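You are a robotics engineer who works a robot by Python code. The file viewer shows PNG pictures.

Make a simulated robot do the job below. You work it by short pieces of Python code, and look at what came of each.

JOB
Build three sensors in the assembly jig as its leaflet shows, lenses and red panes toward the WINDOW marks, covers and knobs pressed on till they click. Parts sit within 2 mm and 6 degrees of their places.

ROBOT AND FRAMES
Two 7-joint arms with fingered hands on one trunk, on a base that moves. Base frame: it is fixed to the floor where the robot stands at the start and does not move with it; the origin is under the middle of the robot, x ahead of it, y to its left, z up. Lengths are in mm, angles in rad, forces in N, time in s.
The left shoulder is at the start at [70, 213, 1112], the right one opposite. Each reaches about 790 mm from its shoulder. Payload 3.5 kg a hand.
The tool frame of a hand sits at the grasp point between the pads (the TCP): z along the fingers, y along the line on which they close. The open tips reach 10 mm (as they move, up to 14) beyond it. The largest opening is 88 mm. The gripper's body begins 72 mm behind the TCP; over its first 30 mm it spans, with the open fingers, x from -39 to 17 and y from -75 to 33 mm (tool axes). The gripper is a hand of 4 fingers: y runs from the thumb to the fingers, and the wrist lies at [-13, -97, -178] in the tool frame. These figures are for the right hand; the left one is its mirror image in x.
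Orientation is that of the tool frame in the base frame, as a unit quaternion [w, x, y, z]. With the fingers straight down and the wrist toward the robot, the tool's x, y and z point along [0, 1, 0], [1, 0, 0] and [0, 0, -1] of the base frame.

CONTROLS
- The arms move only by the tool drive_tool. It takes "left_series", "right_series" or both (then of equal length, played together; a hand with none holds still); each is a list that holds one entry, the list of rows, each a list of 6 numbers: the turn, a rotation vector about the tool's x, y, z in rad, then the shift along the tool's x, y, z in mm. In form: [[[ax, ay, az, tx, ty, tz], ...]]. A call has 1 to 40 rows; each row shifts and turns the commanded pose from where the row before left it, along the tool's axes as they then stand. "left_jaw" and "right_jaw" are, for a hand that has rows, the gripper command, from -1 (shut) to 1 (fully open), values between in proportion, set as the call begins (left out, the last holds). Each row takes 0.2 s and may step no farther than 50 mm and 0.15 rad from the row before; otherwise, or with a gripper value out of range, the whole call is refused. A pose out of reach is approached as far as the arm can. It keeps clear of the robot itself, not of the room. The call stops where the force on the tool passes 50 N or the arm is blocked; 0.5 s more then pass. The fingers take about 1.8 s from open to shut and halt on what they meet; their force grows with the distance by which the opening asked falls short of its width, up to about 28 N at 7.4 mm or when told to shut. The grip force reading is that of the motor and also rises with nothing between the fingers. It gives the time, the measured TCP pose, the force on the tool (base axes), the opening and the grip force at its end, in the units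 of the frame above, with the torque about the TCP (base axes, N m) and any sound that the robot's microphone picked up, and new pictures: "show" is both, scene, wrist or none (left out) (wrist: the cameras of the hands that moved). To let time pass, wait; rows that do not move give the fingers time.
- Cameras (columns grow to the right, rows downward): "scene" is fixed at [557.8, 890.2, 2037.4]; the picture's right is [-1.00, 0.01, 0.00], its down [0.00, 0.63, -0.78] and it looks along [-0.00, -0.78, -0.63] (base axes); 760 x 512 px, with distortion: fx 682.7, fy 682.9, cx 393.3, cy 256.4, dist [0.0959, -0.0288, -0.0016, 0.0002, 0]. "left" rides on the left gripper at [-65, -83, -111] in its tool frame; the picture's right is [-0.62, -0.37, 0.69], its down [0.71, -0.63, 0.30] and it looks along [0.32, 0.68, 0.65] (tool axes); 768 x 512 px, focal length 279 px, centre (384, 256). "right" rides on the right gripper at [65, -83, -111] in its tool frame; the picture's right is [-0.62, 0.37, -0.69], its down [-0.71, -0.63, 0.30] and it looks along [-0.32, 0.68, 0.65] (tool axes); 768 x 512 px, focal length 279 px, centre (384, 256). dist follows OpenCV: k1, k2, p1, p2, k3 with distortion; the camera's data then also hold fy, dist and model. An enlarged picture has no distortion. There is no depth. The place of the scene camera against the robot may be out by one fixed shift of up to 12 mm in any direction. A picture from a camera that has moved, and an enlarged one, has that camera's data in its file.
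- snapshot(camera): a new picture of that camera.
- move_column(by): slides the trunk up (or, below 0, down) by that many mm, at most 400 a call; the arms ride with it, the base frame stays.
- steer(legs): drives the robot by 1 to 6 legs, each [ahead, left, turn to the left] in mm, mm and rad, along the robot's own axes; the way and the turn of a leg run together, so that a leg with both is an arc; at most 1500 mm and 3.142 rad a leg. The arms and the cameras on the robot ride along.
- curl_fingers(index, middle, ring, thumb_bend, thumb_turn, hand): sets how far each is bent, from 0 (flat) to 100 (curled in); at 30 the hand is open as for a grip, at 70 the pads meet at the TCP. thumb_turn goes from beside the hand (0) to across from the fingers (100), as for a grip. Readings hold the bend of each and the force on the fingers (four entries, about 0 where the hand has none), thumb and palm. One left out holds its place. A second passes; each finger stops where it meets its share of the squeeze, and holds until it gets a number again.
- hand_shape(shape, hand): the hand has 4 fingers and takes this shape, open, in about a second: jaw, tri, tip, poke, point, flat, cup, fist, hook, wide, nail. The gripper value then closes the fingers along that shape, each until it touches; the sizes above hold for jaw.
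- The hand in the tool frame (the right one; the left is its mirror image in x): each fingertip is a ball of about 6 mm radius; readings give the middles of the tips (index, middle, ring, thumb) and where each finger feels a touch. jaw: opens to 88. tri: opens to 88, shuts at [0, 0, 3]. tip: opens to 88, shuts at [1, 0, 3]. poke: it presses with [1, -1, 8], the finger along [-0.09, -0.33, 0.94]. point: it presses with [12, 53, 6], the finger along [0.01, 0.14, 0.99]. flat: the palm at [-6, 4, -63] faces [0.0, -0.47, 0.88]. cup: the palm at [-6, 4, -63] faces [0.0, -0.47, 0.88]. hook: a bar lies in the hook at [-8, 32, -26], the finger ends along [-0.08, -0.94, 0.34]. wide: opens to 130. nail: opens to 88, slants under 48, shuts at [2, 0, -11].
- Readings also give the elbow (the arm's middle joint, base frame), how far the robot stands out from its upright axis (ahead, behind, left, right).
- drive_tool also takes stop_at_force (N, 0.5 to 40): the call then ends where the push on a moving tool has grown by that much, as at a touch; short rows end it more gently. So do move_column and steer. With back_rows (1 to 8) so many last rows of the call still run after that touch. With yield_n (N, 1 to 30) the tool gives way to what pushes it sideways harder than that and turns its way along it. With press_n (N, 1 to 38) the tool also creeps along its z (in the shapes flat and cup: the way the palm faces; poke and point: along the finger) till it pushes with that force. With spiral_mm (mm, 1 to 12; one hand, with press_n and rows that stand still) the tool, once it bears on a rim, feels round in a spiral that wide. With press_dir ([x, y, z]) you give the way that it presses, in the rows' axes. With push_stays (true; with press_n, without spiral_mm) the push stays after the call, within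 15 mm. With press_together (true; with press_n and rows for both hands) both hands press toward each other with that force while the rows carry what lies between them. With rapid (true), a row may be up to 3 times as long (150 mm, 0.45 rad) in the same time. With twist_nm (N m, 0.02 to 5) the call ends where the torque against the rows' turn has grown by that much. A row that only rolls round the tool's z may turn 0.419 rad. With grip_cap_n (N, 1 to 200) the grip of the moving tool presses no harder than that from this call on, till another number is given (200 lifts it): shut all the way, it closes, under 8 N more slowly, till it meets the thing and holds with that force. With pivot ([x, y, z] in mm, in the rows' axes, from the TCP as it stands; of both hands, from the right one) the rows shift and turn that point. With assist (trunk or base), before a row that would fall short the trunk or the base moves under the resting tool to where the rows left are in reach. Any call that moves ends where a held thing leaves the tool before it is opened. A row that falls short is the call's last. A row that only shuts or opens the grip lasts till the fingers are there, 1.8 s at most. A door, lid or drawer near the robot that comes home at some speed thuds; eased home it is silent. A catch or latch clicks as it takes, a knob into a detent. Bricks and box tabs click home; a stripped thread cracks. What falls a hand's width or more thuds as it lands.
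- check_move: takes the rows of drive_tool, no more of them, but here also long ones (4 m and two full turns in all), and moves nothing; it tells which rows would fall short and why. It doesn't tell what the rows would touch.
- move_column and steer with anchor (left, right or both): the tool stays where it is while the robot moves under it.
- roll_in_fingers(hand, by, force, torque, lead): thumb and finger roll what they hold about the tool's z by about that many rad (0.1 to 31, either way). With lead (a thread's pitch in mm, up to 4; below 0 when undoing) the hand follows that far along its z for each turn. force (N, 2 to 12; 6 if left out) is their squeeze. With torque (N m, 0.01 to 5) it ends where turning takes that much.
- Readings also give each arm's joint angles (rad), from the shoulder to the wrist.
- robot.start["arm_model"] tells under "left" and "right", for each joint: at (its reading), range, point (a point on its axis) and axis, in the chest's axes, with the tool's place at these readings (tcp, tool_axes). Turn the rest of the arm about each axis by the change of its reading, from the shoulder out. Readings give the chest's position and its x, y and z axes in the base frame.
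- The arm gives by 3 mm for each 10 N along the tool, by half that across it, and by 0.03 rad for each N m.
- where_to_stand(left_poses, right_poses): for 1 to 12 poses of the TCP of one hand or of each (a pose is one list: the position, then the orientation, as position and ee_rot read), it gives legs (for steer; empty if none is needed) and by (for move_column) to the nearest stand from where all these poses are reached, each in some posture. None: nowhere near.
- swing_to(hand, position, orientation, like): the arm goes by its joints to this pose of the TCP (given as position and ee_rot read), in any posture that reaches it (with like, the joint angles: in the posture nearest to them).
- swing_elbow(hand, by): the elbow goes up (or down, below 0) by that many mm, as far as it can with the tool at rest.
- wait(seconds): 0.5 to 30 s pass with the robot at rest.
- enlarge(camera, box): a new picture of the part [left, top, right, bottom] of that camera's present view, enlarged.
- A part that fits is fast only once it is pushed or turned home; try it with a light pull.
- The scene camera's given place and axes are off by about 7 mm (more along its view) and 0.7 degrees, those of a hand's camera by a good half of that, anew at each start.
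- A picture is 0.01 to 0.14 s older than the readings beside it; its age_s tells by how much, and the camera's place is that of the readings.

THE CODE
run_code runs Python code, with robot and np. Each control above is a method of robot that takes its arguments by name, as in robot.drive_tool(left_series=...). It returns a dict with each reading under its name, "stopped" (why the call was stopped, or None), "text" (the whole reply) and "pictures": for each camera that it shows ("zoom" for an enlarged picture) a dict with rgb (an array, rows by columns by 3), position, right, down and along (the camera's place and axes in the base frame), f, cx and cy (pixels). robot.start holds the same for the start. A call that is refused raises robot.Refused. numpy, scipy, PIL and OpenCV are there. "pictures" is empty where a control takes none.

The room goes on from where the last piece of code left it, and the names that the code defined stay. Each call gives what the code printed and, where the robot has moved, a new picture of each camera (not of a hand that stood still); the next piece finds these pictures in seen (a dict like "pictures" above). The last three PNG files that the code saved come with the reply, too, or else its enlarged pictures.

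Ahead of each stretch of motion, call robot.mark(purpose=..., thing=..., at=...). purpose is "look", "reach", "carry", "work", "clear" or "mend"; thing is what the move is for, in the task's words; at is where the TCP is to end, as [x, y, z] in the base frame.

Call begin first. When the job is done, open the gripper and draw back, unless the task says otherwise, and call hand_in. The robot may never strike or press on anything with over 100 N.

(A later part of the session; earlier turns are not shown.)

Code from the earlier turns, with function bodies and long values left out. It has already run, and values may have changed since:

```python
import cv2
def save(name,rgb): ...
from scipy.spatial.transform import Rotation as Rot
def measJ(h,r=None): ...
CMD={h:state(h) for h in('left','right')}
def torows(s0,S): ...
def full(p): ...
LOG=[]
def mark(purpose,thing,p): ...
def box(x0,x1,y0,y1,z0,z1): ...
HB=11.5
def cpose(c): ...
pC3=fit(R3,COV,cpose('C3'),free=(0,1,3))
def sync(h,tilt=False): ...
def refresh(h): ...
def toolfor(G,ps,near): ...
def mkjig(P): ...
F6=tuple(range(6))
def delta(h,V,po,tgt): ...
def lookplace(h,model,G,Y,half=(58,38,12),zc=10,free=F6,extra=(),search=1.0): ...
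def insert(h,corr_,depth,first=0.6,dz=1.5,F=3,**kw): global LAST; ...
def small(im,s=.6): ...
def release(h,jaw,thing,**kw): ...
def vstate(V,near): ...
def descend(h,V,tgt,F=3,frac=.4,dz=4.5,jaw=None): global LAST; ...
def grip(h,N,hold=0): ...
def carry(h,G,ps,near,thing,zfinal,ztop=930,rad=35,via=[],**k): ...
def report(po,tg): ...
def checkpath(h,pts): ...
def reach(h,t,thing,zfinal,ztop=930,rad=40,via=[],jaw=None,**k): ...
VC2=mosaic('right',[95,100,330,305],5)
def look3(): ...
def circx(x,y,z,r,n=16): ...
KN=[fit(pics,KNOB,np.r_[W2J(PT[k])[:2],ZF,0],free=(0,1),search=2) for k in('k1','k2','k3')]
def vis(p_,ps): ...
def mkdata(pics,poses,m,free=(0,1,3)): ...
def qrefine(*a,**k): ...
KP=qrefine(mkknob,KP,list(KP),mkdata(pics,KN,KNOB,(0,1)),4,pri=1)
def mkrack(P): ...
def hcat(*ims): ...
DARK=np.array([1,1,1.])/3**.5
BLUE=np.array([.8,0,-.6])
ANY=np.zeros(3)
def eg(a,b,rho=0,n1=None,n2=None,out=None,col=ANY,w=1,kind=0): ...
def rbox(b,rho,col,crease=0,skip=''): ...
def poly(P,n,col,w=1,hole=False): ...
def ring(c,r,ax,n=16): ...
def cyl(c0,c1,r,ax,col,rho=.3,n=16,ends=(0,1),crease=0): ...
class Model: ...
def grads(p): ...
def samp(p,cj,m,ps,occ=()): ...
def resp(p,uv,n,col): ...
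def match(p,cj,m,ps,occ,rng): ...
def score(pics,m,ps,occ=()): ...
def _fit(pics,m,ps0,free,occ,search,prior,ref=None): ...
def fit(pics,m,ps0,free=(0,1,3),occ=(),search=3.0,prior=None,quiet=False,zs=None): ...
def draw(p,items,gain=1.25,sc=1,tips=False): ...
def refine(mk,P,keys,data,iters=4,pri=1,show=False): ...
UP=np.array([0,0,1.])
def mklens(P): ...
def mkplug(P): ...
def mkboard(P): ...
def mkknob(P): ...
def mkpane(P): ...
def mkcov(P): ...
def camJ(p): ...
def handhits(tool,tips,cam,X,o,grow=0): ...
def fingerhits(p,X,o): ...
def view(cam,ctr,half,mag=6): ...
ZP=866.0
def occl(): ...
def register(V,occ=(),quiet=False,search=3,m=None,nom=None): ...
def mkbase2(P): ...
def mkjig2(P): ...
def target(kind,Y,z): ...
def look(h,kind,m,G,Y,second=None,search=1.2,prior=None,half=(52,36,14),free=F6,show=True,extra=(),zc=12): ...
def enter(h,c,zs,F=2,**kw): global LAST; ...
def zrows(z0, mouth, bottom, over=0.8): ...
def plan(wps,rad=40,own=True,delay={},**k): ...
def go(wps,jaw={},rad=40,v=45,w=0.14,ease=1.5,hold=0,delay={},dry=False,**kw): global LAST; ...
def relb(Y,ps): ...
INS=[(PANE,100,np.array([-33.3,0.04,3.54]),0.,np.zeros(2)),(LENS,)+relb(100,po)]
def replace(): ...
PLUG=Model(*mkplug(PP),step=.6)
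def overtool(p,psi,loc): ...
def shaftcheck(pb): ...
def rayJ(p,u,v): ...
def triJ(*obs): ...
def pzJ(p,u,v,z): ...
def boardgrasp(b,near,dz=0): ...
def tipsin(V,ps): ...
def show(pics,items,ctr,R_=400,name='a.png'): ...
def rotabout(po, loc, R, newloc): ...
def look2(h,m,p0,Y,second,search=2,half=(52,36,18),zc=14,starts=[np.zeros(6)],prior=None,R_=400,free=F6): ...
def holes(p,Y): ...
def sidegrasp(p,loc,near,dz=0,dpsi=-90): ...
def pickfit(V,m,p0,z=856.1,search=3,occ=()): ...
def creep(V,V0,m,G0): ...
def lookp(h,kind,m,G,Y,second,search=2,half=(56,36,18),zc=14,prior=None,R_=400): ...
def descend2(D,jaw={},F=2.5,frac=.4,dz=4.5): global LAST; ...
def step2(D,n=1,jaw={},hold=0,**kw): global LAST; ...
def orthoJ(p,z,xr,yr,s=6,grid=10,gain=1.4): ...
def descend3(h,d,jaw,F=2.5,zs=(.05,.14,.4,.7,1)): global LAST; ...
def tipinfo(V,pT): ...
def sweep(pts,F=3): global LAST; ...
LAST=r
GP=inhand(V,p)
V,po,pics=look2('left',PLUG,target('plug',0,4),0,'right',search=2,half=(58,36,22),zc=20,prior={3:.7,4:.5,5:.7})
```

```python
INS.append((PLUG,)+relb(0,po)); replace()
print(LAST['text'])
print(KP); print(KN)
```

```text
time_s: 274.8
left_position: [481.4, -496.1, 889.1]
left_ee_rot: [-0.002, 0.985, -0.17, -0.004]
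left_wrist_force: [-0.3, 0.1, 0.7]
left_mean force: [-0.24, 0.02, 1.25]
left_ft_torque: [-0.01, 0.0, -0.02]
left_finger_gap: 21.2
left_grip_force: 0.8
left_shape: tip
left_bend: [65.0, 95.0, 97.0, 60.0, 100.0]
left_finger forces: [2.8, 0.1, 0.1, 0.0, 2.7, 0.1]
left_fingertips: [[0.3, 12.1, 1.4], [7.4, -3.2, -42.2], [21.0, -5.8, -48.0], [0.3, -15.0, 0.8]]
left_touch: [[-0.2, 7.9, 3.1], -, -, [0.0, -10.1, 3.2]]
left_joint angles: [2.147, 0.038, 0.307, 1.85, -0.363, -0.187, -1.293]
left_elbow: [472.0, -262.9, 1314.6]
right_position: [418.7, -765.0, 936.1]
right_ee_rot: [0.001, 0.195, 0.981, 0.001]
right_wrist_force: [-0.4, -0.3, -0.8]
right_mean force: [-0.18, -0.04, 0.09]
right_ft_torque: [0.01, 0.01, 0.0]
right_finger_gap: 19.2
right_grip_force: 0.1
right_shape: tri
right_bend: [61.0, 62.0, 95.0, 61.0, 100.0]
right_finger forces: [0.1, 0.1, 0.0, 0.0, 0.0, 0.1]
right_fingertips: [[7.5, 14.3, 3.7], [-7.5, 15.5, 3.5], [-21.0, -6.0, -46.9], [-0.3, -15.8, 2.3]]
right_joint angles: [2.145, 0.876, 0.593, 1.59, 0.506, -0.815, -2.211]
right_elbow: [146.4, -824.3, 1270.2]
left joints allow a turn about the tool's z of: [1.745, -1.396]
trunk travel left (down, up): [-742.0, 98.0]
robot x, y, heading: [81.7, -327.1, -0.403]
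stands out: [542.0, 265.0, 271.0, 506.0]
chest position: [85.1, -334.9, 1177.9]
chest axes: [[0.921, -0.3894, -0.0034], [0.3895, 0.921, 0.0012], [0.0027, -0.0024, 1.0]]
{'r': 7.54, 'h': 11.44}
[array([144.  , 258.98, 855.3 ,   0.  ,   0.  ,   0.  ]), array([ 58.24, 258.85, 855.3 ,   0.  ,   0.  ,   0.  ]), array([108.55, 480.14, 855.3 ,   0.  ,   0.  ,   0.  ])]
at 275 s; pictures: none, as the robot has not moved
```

```python
print(PLUG.__dict__.keys())
try: print([np.round(np.array(b),1).tolist() for b in PLUG.B][:4])
except Exception as e: print(e)
for w,r in LOG[-4:]:
    print({k:r[k] for k in r if k.startswith('left_') and any(s in k for s in('gap','bend','fingertips','touch','finger forces'))})
r=robot.snapshot(camera='left'); print({k:r[k] for k in r if k.startswith('left_') and any(s in k for s in('gap','bend','fingertips','touch','finger forces'))})
V1=view('left',[27,0,ZP+18],(16,28,12),6); V2=view('right',[27,0,ZP+18],(16,28,12),6)
a=V1['rgb']; b=V2['rgb']; print(a.shape,b.shape)
save('a.png',hcat(np.clip(a*1.5,0,255).astype(np.uint8),np.clip(cv2.resize(b,None,fx=2,fy=2,interpolation=cv2.INTER_CUBIC)*1.3,0,255).astype(np.uint8)))
```

```text
dict_keys(['solids', 'ns', 'P', 'T', 'rho', 'n1', 'n2', 'out', 'col', 'w', 'kind'])
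'Model' object has no attribute 'B'
{'left_finger_gap': 21.1, 'left_bend': [59.0, 95.0, 97.0, 60.0, 100.0], 'left_finger forces': [0.2, 0.0, 0.1, 0.0, 0.2, 0.0], 'left_fingertips': [[-0.3, 16.2, 3.8], [6.8, -3.4, -41.1], [21.5, -5.8, -48.5], [0.8, -16.4, 2.0]]}
{'left_finger_gap': 21.2, 'left_bend': [59.0, 93.0, 95.0, 60.0, 100.0], 'left_finger forces': [0.0, 0.0, 0.0, 0.0, 0.1, 0.0], 'left_fingertips': [[-0.3, 16.2, 3.8], [8.6, -4.8, -39.7], [20.9, -6.2, -46.8], [0.8, -16.4, 2.0]]}
{'left_finger_gap': 13.0, 'left_bend': [64.0, 100.0, 100.0, 63.0, 100.0], 'left_finger forces': [6.4, 0.0, 0.1, 0.0, 6.5, 0.1], 'left_fingertips': [[0.0, 10.9, 3.8], [7.2, -1.7, -49.1], [21.0, -4.8, -54.5], [0.3, -14.0, 2.5]], 'left_touch': [[0.1, 8.3, 3.9], None, None, [-0.4, -9.8, 2.1]]}
{'left_finger_gap': 21.2, 'left_bend': [65.0, 95.0, 97.0, 60.0, 100.0], 'left_finger forces': [2.8, 0.1, 0.1, 0.0, 2.7, 0.1], 'left_fingertips': [[0.3, 12.1, 1.4], [7.4, -3.2, -42.2], [21.0, -5.8, -48.0], [0.3, -15.0, 0.8]], 'left_touch': [[-0.2, 7.9, 3.1], None, None, [0.0, -10.1, 3.2]]}
{}
(780, 666, 3) (288, 258, 3)
at 275 s; pictures: a.png
```

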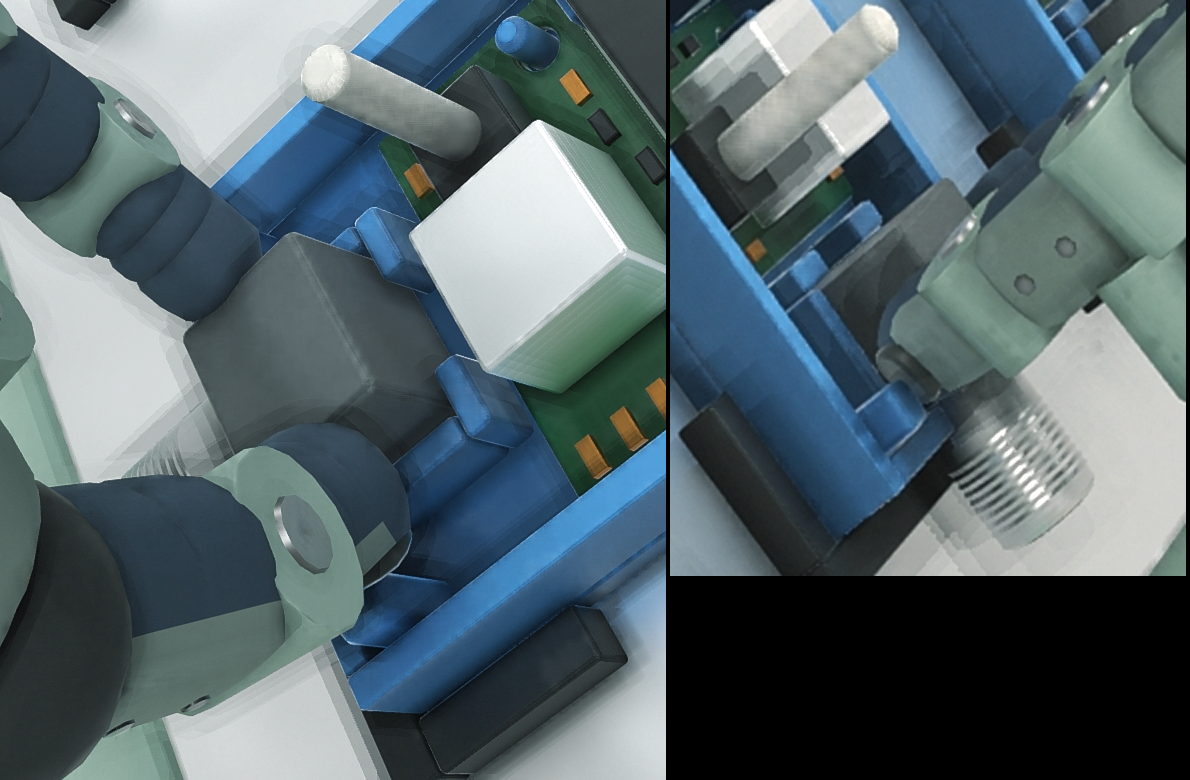

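```python
r=enter('left',[0,0,0],[-1,-2.2,-3.8,-6,-8],F=3)
print({k:r[k] for k in r if k.startswith('left_') and any(s in k for s in('gap','bend','fingertips','touch','finger forces'))})
INS.pop(); replace()
V,po,pics=look2('left',PLUG,target('plug',0,4),0,'right',search=2,half=(58,36,22),zc=20,prior={3:.7,4:.5,5:.7}); report(po,target('plug',0,0))
INS.append((PLUG,)+relb(0,po)); replace()
```

```text
left t=276.1 at [ 28.11  -1.92 897.62 -87.16   0.12  -0.45] err [ 0.19 -0.14  1.92  0.12 -0.16 -0.15] F [-0.13 -0.48 -0.3 ] gap 23.7 grip 0.1 ff [0.0, 0.0, 0.1, 0.1, 0.0, 0.0]
{'left_finger_gap': 23.7, 'left_bend': [60.0, 93.0, 95.0, 59.0, 100.0], 'left_finger forces': [0.0, 0.0, 0.1, 0.1, 0.0, 0.0], 'left_fingertips': [[-0.4, 16.8, 2.9], [7.1, -3.9, -39.8], [20.6, -6.3, -47.2], [-0.3, -16.3, 1.9]]}
  reg left [-1.23 -1.63  0.53  0.04] [-0.   -0.02 -0.11  0.   -0.1   0.02] score 1.31
  reg right [-0.72  0.41  0.35  0.04] [-0.01 -0.02  0.03 -0.01  0.03 -0.1 ] score 1.35
  base [  0.47   0.22 866.    -0.14]
fit [ 27.71   0.15 870.01  -1.14   0.1   -1.09] [0.6]
   OFF [ 0.65 -0.01  4.01] yaw -0.99 tilt [ 0.1  -1.09]
at 276 s; pictures: scene, left, a.png
```

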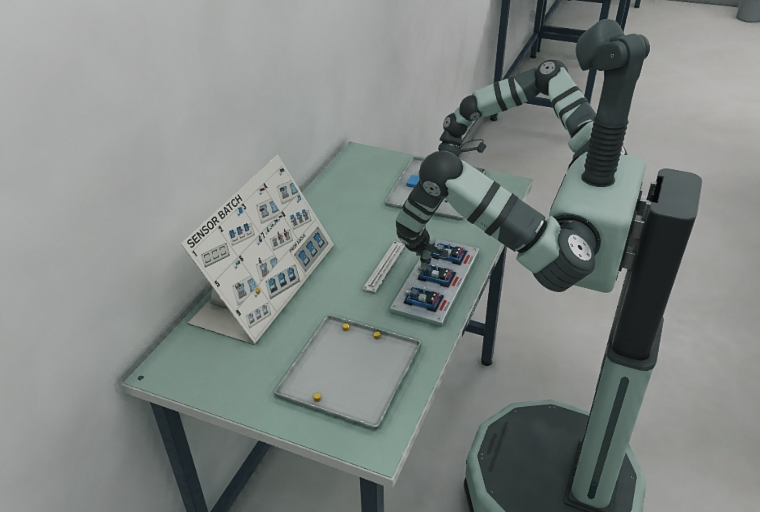

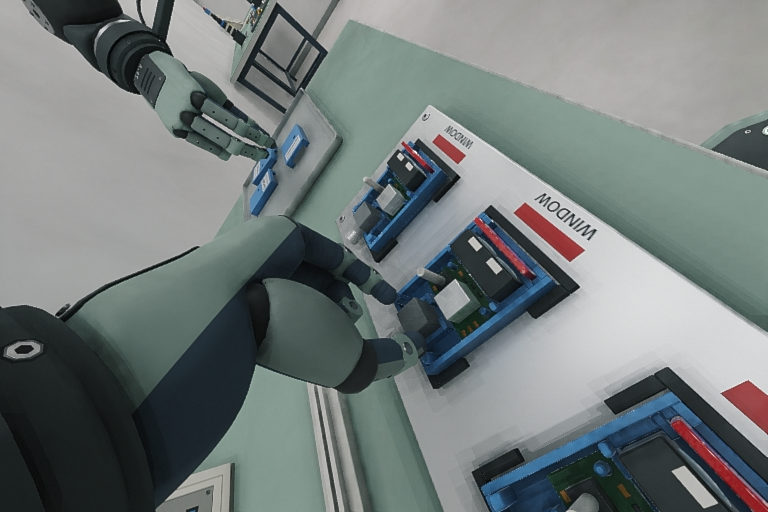

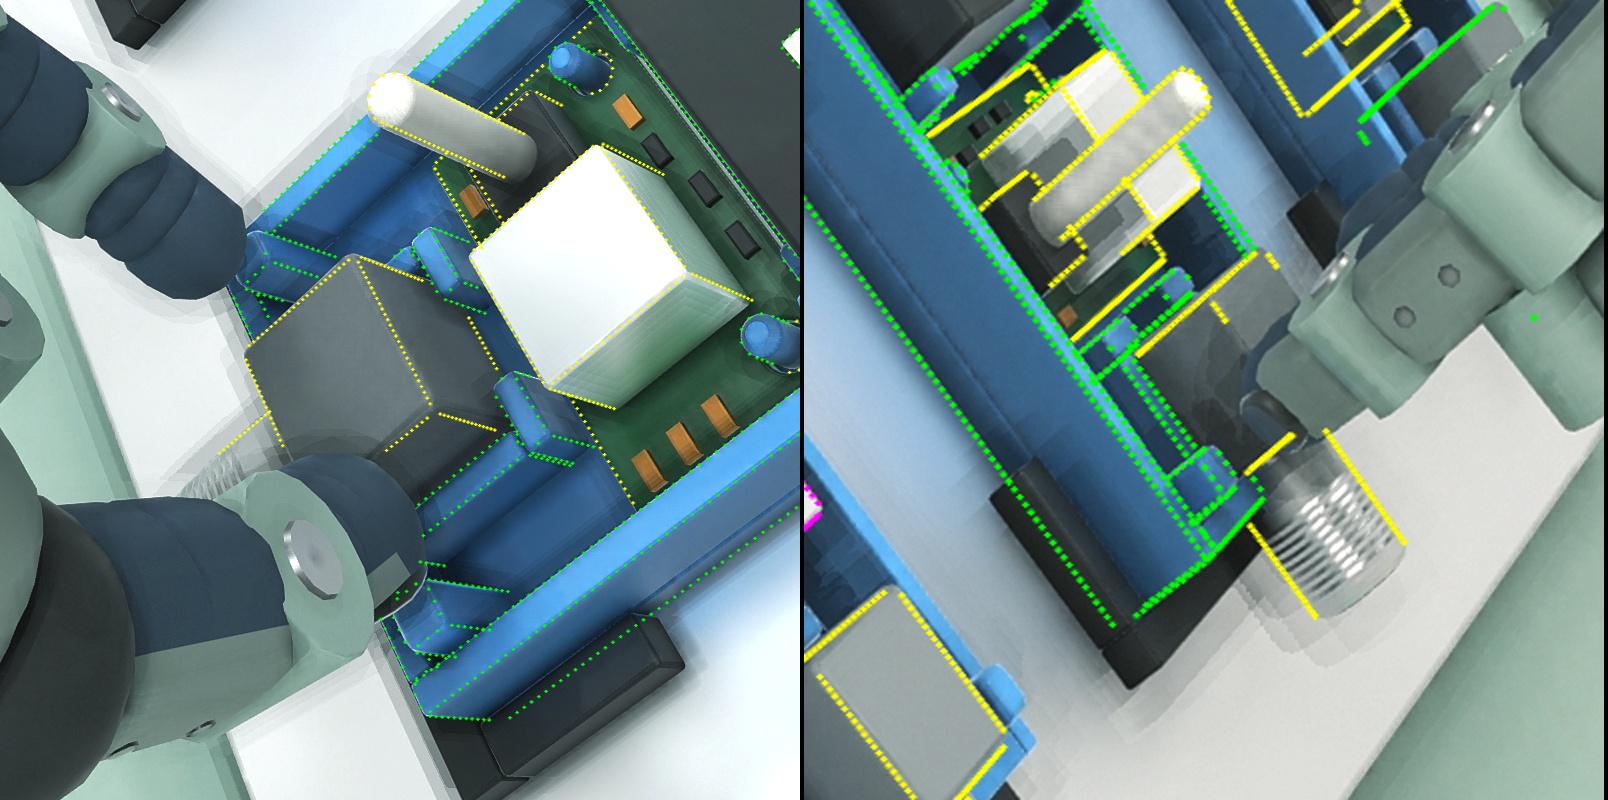

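```python
z=robot.enlarge(camera='scene',box=[180,150,340,345])['pictures']['zoom']; save('a.png',z['rgb'])
z2=robot.enlarge(camera='scene',box=[255,215,340,310])['pictures']['zoom']; save('b.png',z2['rgb'])
r=robot.snapshot(camera='right'); save('c.png',r['pictures']['right']['rgb'])
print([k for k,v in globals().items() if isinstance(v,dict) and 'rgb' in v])
```

```text
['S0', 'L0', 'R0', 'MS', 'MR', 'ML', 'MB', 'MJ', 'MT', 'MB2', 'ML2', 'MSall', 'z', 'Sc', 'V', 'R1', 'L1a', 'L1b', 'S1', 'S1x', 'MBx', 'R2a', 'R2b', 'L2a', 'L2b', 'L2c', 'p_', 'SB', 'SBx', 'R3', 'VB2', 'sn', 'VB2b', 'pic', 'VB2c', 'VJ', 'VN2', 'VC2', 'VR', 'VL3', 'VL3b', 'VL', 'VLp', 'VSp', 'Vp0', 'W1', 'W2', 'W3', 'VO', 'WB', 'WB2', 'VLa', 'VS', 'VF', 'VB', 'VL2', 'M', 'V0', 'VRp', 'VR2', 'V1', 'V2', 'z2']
at 276 s; pictures: a.png, b.png, c.png
```

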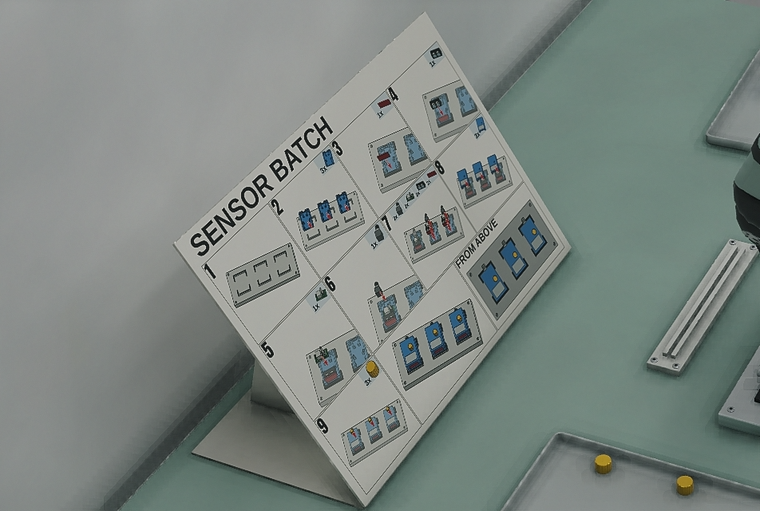

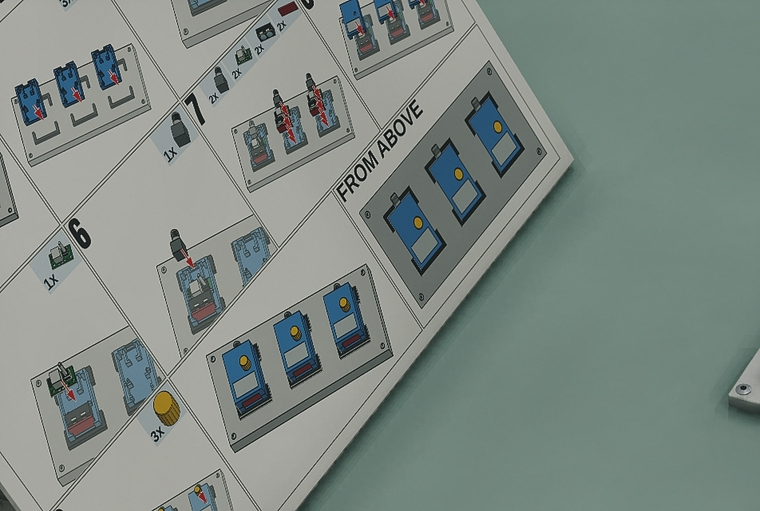

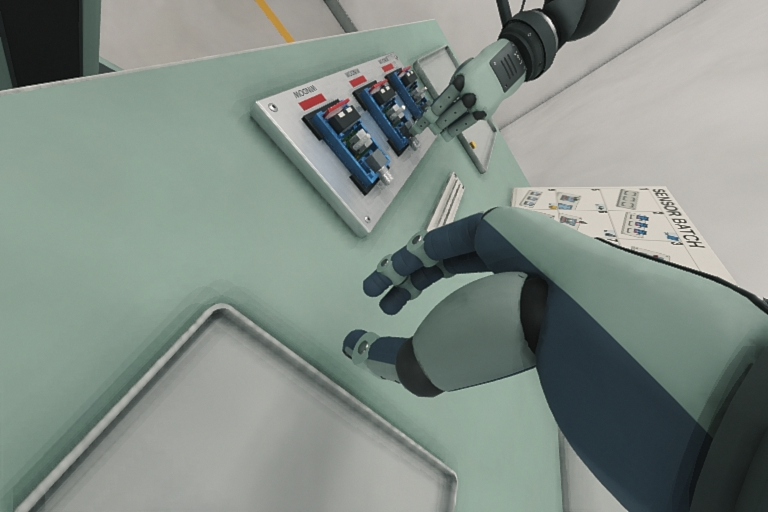

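```python
Vl=view('left',[165,-455,862],(90,90,10),6); Vs=view('scene',[165,-455,862],(100,100,10),6)
print(Vl['rgb'].shape,Vs['rgb'].shape,VC2['rgb'].shape)
save('a.png',hcat(np.clip(Vl['rgb']*1.4,0,255).astype(np.uint8),Vs['rgb'])); save('b.png',VC2['rgb'])
print(cpose('C1'),cpose('C2'),pC3,HB)
```

```text
(750, 402, 3) (294, 474, 3) (1025, 1175, 3)
[ 205.75 -423.47  856.32    2.9 ] [ 190.78 -510.67  856.32  169.8 ] [  97.31 -420.98  856.29  -87.69    0.      0.  ] 11.5
at 276 s; pictures: a.png, b.png
```

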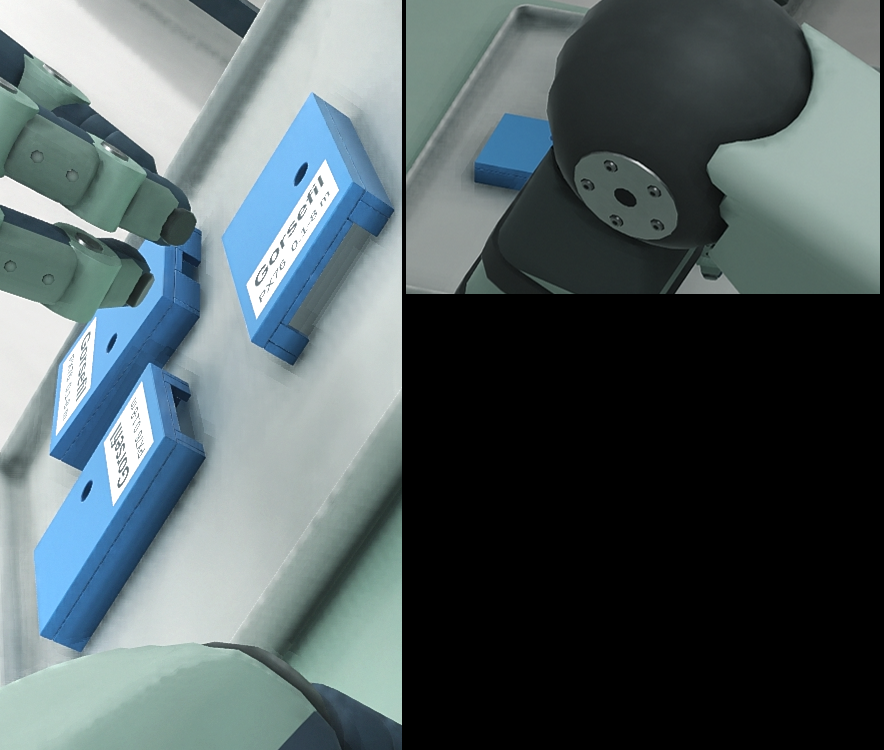

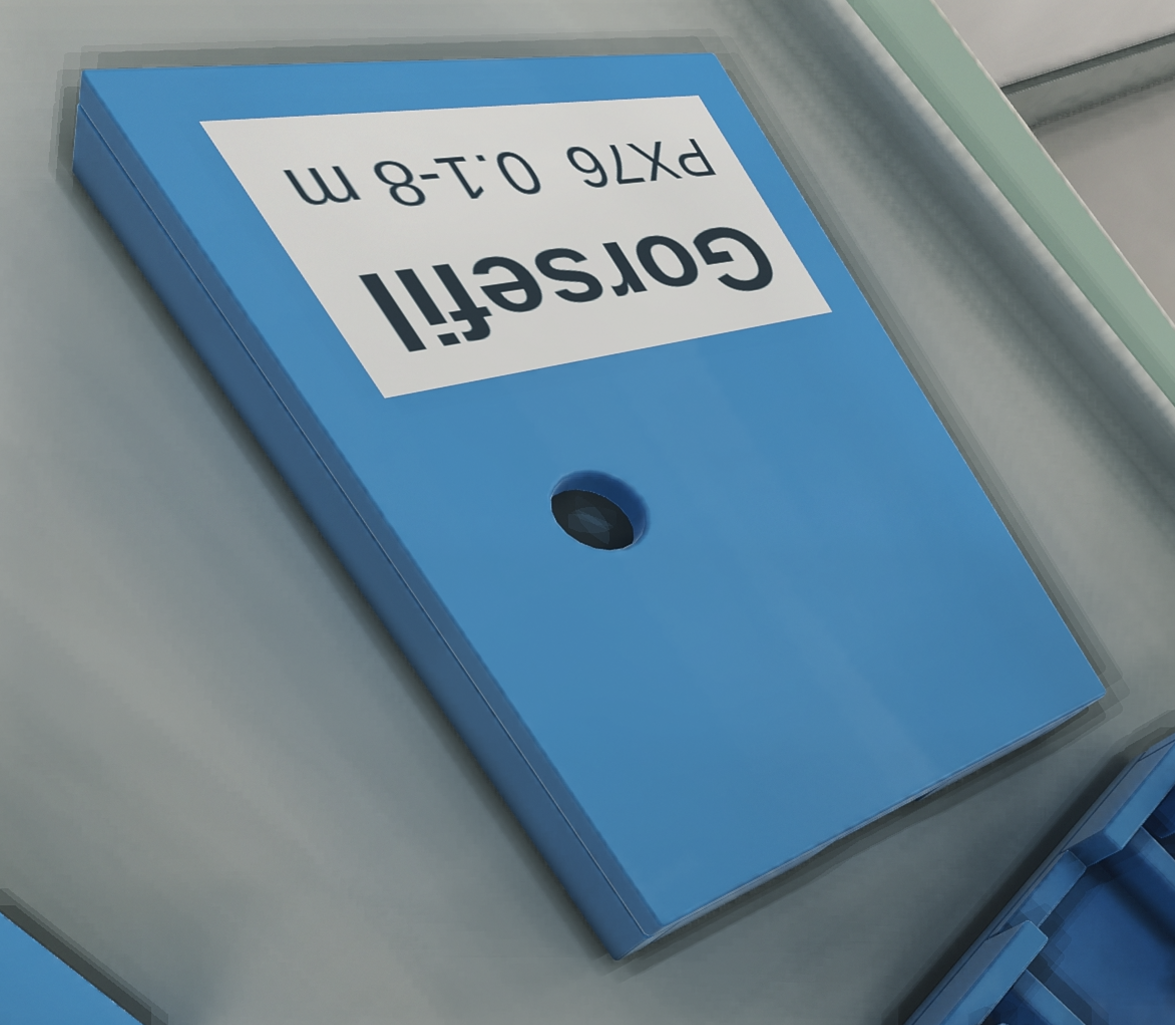

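```python
src=np.array([(83,69),(717,53),(1105,690),(662,927)],np.float32); dst=np.array([(-38,-26),(-38,26),(38,26),(38,-26)],np.float32)
H=cv2.getPerspectiveTransform(src,dst)
print(cv2.perspectiveTransform(np.array([[(200,122),(699,95),(831,311),(385,398),(551,500),(650,520),(595,470),(610,550)]],np.float32),H)[0])
CP=dict(h=11.5,l0=-31,l1=-7,lw=21,hx=4,hy=-11,hr=3.2)
def mkcov(P):
    g=type('o',(),P);B=box(-38,38,-26,26,0,g.h);E=rbox(B,.15,ANY,.4,skip='b')
    E+=[eg(np.array(a,float),np.array(b,float),.15,np.array(n,float),np.array([0,0,-1.]),col=ANY,kind=1) for a,b,n in [((-37.85,-25.85,.15),(37.85,-25.85,.15),(0,-1,0)),((-37.85,25.85,.15),(37.85,25.85,.15),(0,1,0)),
       ((-37.85,-25.85,.15),(-37.85,-17,.15),(-1,0,0)),((-37.85,17,.15),(-37.85,25.85,.15),(-1,0,0)),((37.85,-25.85,.15),(37.85,-8,.15),(1,0,0)),((37.85,8,.15),(37.85,25.85,.15),(1,0,0))]]
    E+=poly([(x,y,g.h+.05) for x,y in((g.l0,-g.lw),(g.l1,-g.lw),(g.l1,g.lw),(g.l0,g.lw))],UP,-BLUE)+poly(ring((g.hx,g.hy,g.h),g.hr,2,20),UP,DARK,w=.4)
    return [B],E
K=np.array([[VC2['f'],0,VC2['cx']],[0,VC2['f'],VC2['cy']],[0,0,1]])
for h in (10.5,11,11.5,12,12.5,13):
    ob=np.array([(-38,-26,h),(-38,26,h),(38,26,h),(38,-26,h),(-38,-26,0),(38,-26,0)],float); im=np.r_[src,[(73,172),(619,961)]].astype(float)
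    ok,rv,tv=cv2.solvePnP(ob,im,K,None,flags=cv2.SOLVEPNP_SQPNP); rv,tv=cv2.solvePnPRefineLM(ob,im,K,None,rv,tv); print(h,np.round(np.linalg.norm(cv2.projectPoints(ob,rv,tv,K,None)[0][:,0]-im,axis=1),1))
```

```text
[[-33.37 -21.06]
 [-33.53  21.24]
 [ -9.32  21.18]
 [ -9.29 -20.99]
 [  2.01 -14.25]
 [  5.99  -7.77]
 [  0.48  -9.53]
 [  7.49 -12.33]]
10.5 [ 8.3  4.4  5.   2.6 10.9  4.5]
11 [6.7 3.8 4.6 1.5 8.7 3.2]
11.5 [5.1 3.2 4.2 0.5 6.6 2.2]
12 [3.6 2.7 3.8 0.5 4.5 1.7]
12.5 [2.2 2.4 3.3 1.5 2.5 2.4]
13 [1.  2.6 2.9 2.4 0.8 3.6]
at 276 s; pictures: none, as the robot has not moved
```

```python
CP=dict(h=12.6,l0=-33.4,l1=-9.3,lw=21.1,hx=4,hy=-11,hr=3.75); COV=Model(*mkcov(CP))
ob=np.array([(-38,-26,12.6),(-38,26,12.6),(38,26,12.6),(38,-26,12.6),(-38,-26,0),(38,-26,0)],float)
ok,rv,tv=cv2.solvePnP(ob,im,K,None,flags=cv2.SOLVEPNP_SQPNP); rv,tv=cv2.solvePnPRefineLM(ob,im,K,None,rv,tv)
o,Rc=camJ(VC2); Ro=Rc@cv2.Rodrigues(rv)[0]; t_=o+Rc@tv[:,0]; print(t_,Rot.from_matrix(Ro).as_euler('zyx',degrees=True))
p2=fit([VC2],COV,np.r_[t_,np.degrees(np.arctan2(Ro[1,0],Ro[0,0])),0,0],free=F6,search=1)
data=[[[VC2],p2,F6]]; CP=refine(mkcov,CP,['h','l0','l1','lw','hx','hy','hr'],data,show=True); COV=Model(*mkcov(CP)); p2=data[0][1]
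CV={}
for k,p in (('C1',cpose('C1')),('C2',cpose('C2')),('C3',pC3)):
    p=full(np.array(p,float)); p[2]=855.3; CV[k]=p
for k in CV: CV[k]=fit([Vl],COV,CV[k],free=(0,1,3),search=5,occ=[(COV,q) for kk,q in CV.items() if kk!=k])
save('a.png',hcat(draw(VC2,[(COV,p2)],1),draw(Vl,[(COV,q) for q in CV.values()],1.3)))
```

```text
[ 189.51 -512.92  854.74] [169.85  -0.11  -0.14]
fit [ 189.36 -512.63  855.16  169.82   -0.07    0.16] score [0.9]
{'h': 12.85, 'l0': -33.37, 'l1': -9.18, 'lw': 21.06, 'hx': 3.97, 'hy': -11.1, 'hr': 3.66} mad 0.015
[ 189.4  -512.67  854.91  169.76   -0.04   -0.04]
fit [ 205.31 -424.93  855.3     3.32    0.      0.  ] score [0.99]
fit [ 190.48 -512.83  855.3   169.87    0.      0.  ] score [1.]
fit [  97.41 -422.58  855.3   -87.73    0.      0.  ] score [0.88]
at 276 s; pictures: a.png
```

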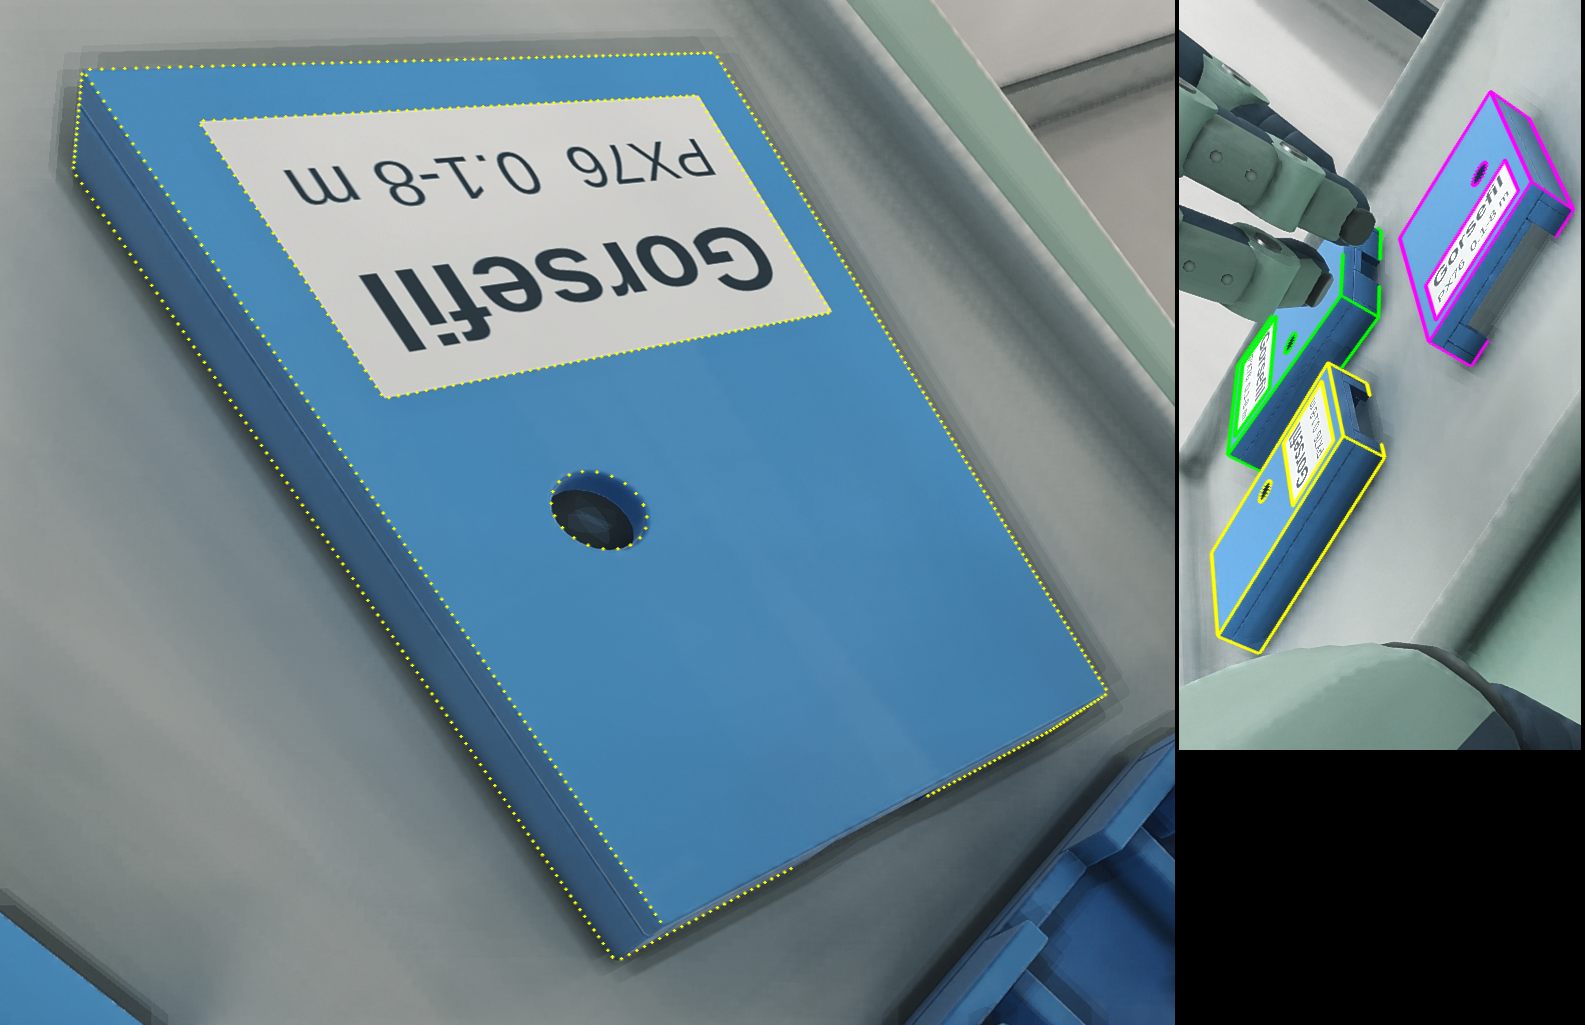

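```python
def cp(h,pts):
    D=[CMD[h]]
    for p in pts:
        p=full(np.array(p,float)); n=int(max(1,np.ceil(abs(p[3]-D[-1][3])/40),np.ceil(np.linalg.norm((p-D[-1])[:3])/200))); D+=list(np.linspace(D[-1],p,n+1)[1:])
    r=robot.check_move(**{h+'_series':[torows(D[0],D[1:])]}); print(len(D)-1,[l[:400] for l in r['text'].split('\n') if 'fingertips' not in l])
c3=[(97,-422,900,2),(97,-422,866.7,2),(97,-422,930,2)]
c1=[(205,-425,930,-87),(205,-425,866.7,-87),(205,-425,930,-87)]
c2=[(190,-513,930,-100),(190,-513,866.7,-100),(190,-513,930,-100)]
n=lambda Y,p:[(0,Y,930,p),(0,Y,888,p),(0,Y,930,p)]
cp('right',c3+n(100,90))
cp('right',c1+n(0,-90))
cp('right',c1+n(-100,-90))
cp('right',c2+n(0,90))
cp('right',c2+n(-100,90))
cp('right',n(100,90)+c1)
cp('right',c1[:1]+n(-100,-90)+c2)
```

```text
10 ['right hand would fall short: row 8, 9, 10 (row 8: the arm would meet the other arm; short by 55.0 mm and 0.157 rad; the last pose is in reach with the trunk moved by -300.0 mm; with assist the robot looks for a place from which the rows are in reach)']
12 ['right hand would fall short: row 10, 11, 12 (row 10: the arm would meet the other arm; short by 79.0 mm and 0.0 rad; no clear posture reaches the last pose from here; it does with the base 71.0 mm ahead and 71.0 to the left; it does with the tool turned by [0.489, -0.192, 0.0] rad about the base axes; with assist the robot looks for a place from which the rows are in reach)']
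11 ['every row is in reach']
14 ['every row is in reach']
14 ['every row is in reach']
11 ['right hand would fall short: row 2, 3, 4, 5 (row 2: the arm would meet the other arm; short by 54.0 mm and 0.0 rad; another posture of the arm reaches the last pose; with assist the robot looks for a place from which the rows are in reach)']
14 ['every row is in reach']
at 276 s; pictures: scene
```

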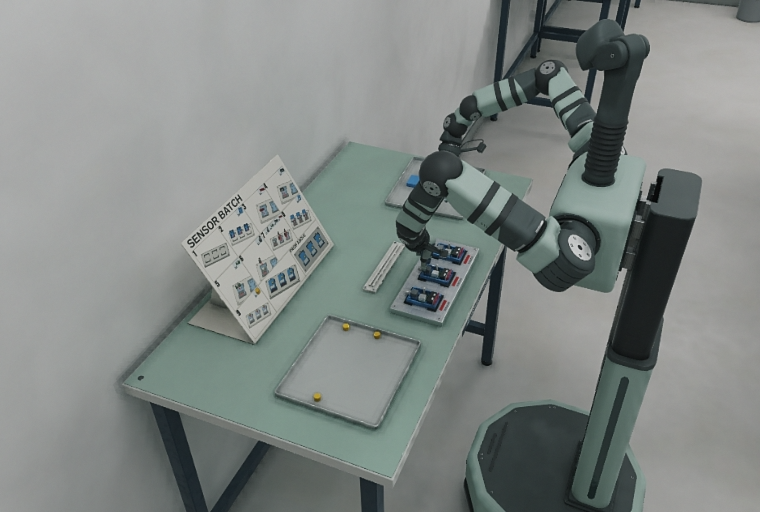

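```python
Lp=robot.snapshot(camera='left')['pictures']['left']; refresh('left'); t0,R0_=measJ('left'); o,Rc=camJ(dict(Lp,cam='left')) if False else camJ(view('left',[0,0,880],(20,20,10),2))
oc_=R0_.T@(o-t0); Rc_=R0_.T@Rc; print(oc_)
def Rtool(psi): 
    a=np.radians(psi); y=np.array([np.cos(a),np.sin(a),0]); z=np.array([0,0,-1.]); return np.c_[np.cross(y,z),y,z]
ims=[]
for c in [(10,295,925,-52),(58,259,925,-65),(58,259,915,-45),(40,280,915,-60)]:
    R=Rtool(c[3]); o_=np.array(c[:3])+R@oc_; Rr=R@Rc_; im=np.clip(Lp['rgb']*1.3,0,255).astype(np.uint8).copy()
    for Y in(100,0,-100):
        for z in (878.7,891.4):
            P=np.array([(x,Y+y,z) for x,y in((-38,-26),(38,-26),(38,26),(-38,26))]); q=(P-o_)@Rr; uv=q[:,:2]/q[:,2:]*279+[384,256]
            cv2.polylines(im,[uv.astype(np.int32)],True,(255,255,0),1)
    cv2.putText(im,str(c),(10,500),0,.7,(255,0,0),2); ims.append(im)
save('a.png',np.vstack([np.hstack(ims[:2]),np.hstack(ims[2:])]))
```

```text
[ -66.4   -78.87 -110.31]
at 276 s; pictures: a.png
```

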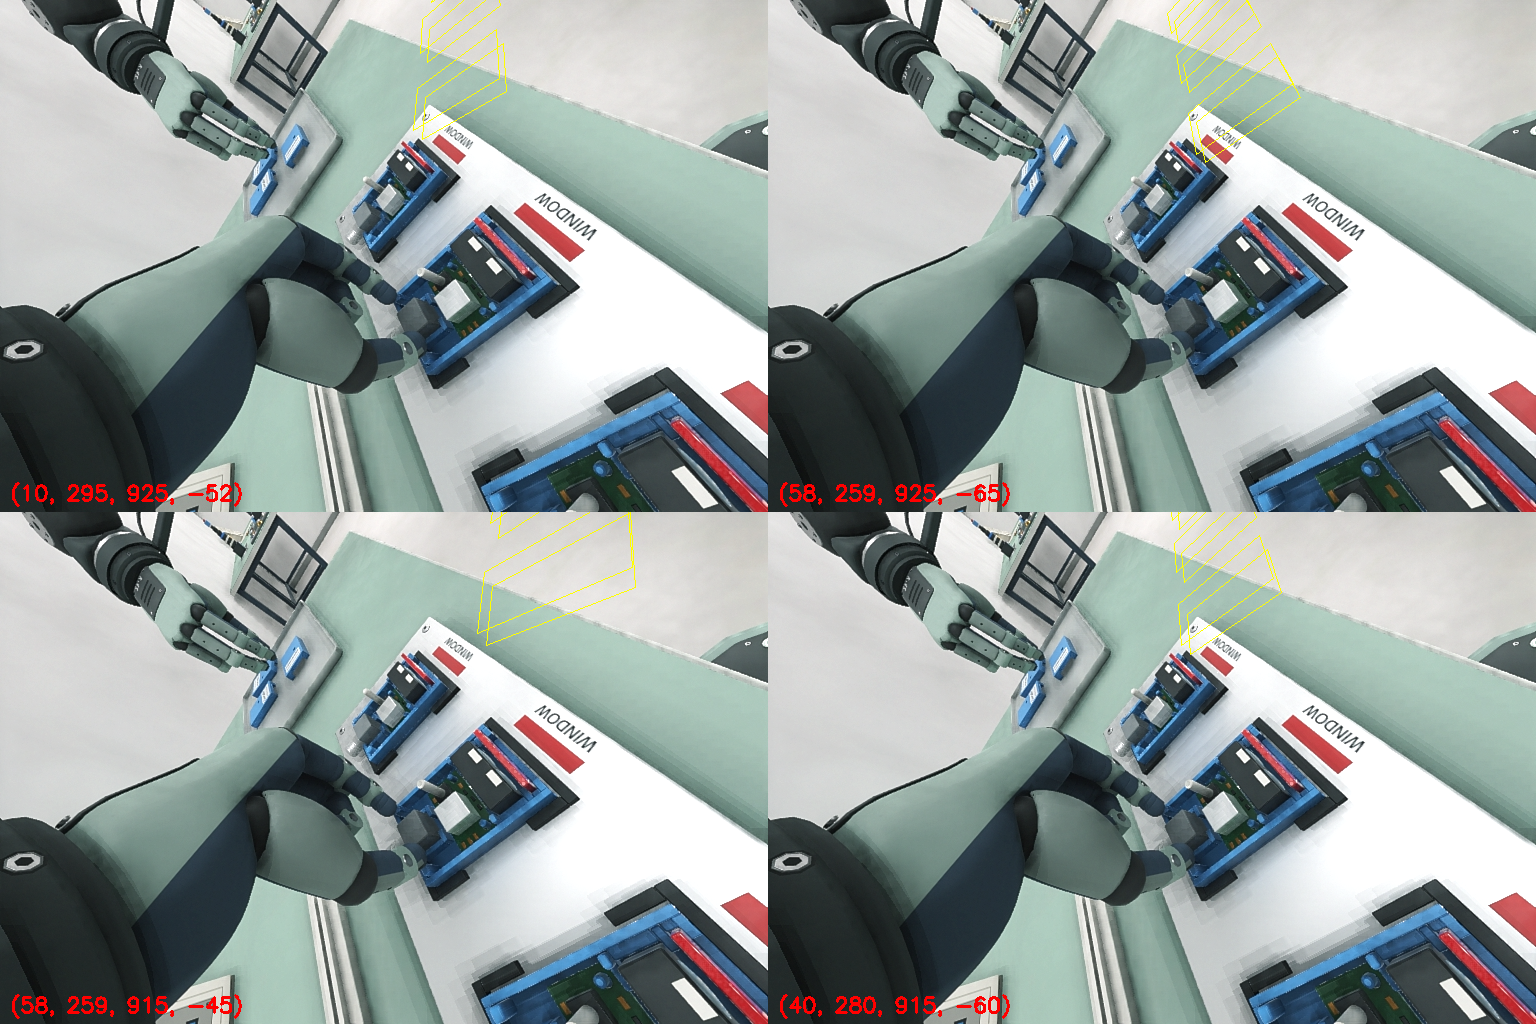

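```python
sync('left'); sync('right'); cl=CMD['left'].copy(); cr=CMD['right'].copy()
g3=sidegrasp(CV['C3'],[0,0,11.4],2,dpsi=90); print(g3)
LW=np.array([60,257,915,-88,0,0.])
mark('reach','cover',g3)
go({'left':[(cl[0],cl[1],935,*cl[3:]),(LW[0],LW[1]-30,935,-88,0,0),LW],'right':[(g3[0],g3[1],930,g3[3],0,0),g3+[0,0,22,0,0,0]]},jaw={'right':62},rad=25,hold=1)
V=view('right',CV['C3'][:3]+[0,0,6],(40,48,12),6); p,q=pickfit(V,COV,CV['C3'],z=855.3,search=4); print(q); print(tipsin(V,q))
pf=fit([V],COV,p,free=F6,search=1)
save('a.png',draw(V,[(COV,p)],1.2,tips=True))
```

```text
[  97.41 -422.58  866.7     2.27    0.      0.  ]
left t=279.4 at [ 63.89 257.38 910.93 -88.11  -0.43  -0.09] err [ 3.89  0.38 -4.07 -0.11 -0.43 -0.09] F [0.11 0.26 0.4 ] gap 23.7 grip 0.1 ff [0.0, 0.0, 0.0, 0.0, 0.0, 0.1]
right t=279.4 at [  96.02 -422.82  887.84    2.2    -0.07    0.05] err [-1.39 -0.24 -0.86 -0.07 -0.07  0.05] F [-0.13  0.05  0.1 ] gap 61.9 grip 0.1 ff [0.1, 0.0, 0.1, 0.1, 0.0, 0.0]
fit [  96.32 -422.72  855.3   -87.77    0.      0.  ] score [0.61]
[  95.32 -422.76  855.3   -87.77    0.      0.  ]
[[ -7.89  37.81  28.  ]
 [  6.81  37.5   29.68]
 [ 21.13  -5.37  79.42]
 [ -0.03 -37.4   31.1 ]]
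fit [  97.33 -423.01  853.76  -86.96    2.13    1.06] score [0.69]
at 279 s; pictures: scene, right, left, a.png
```

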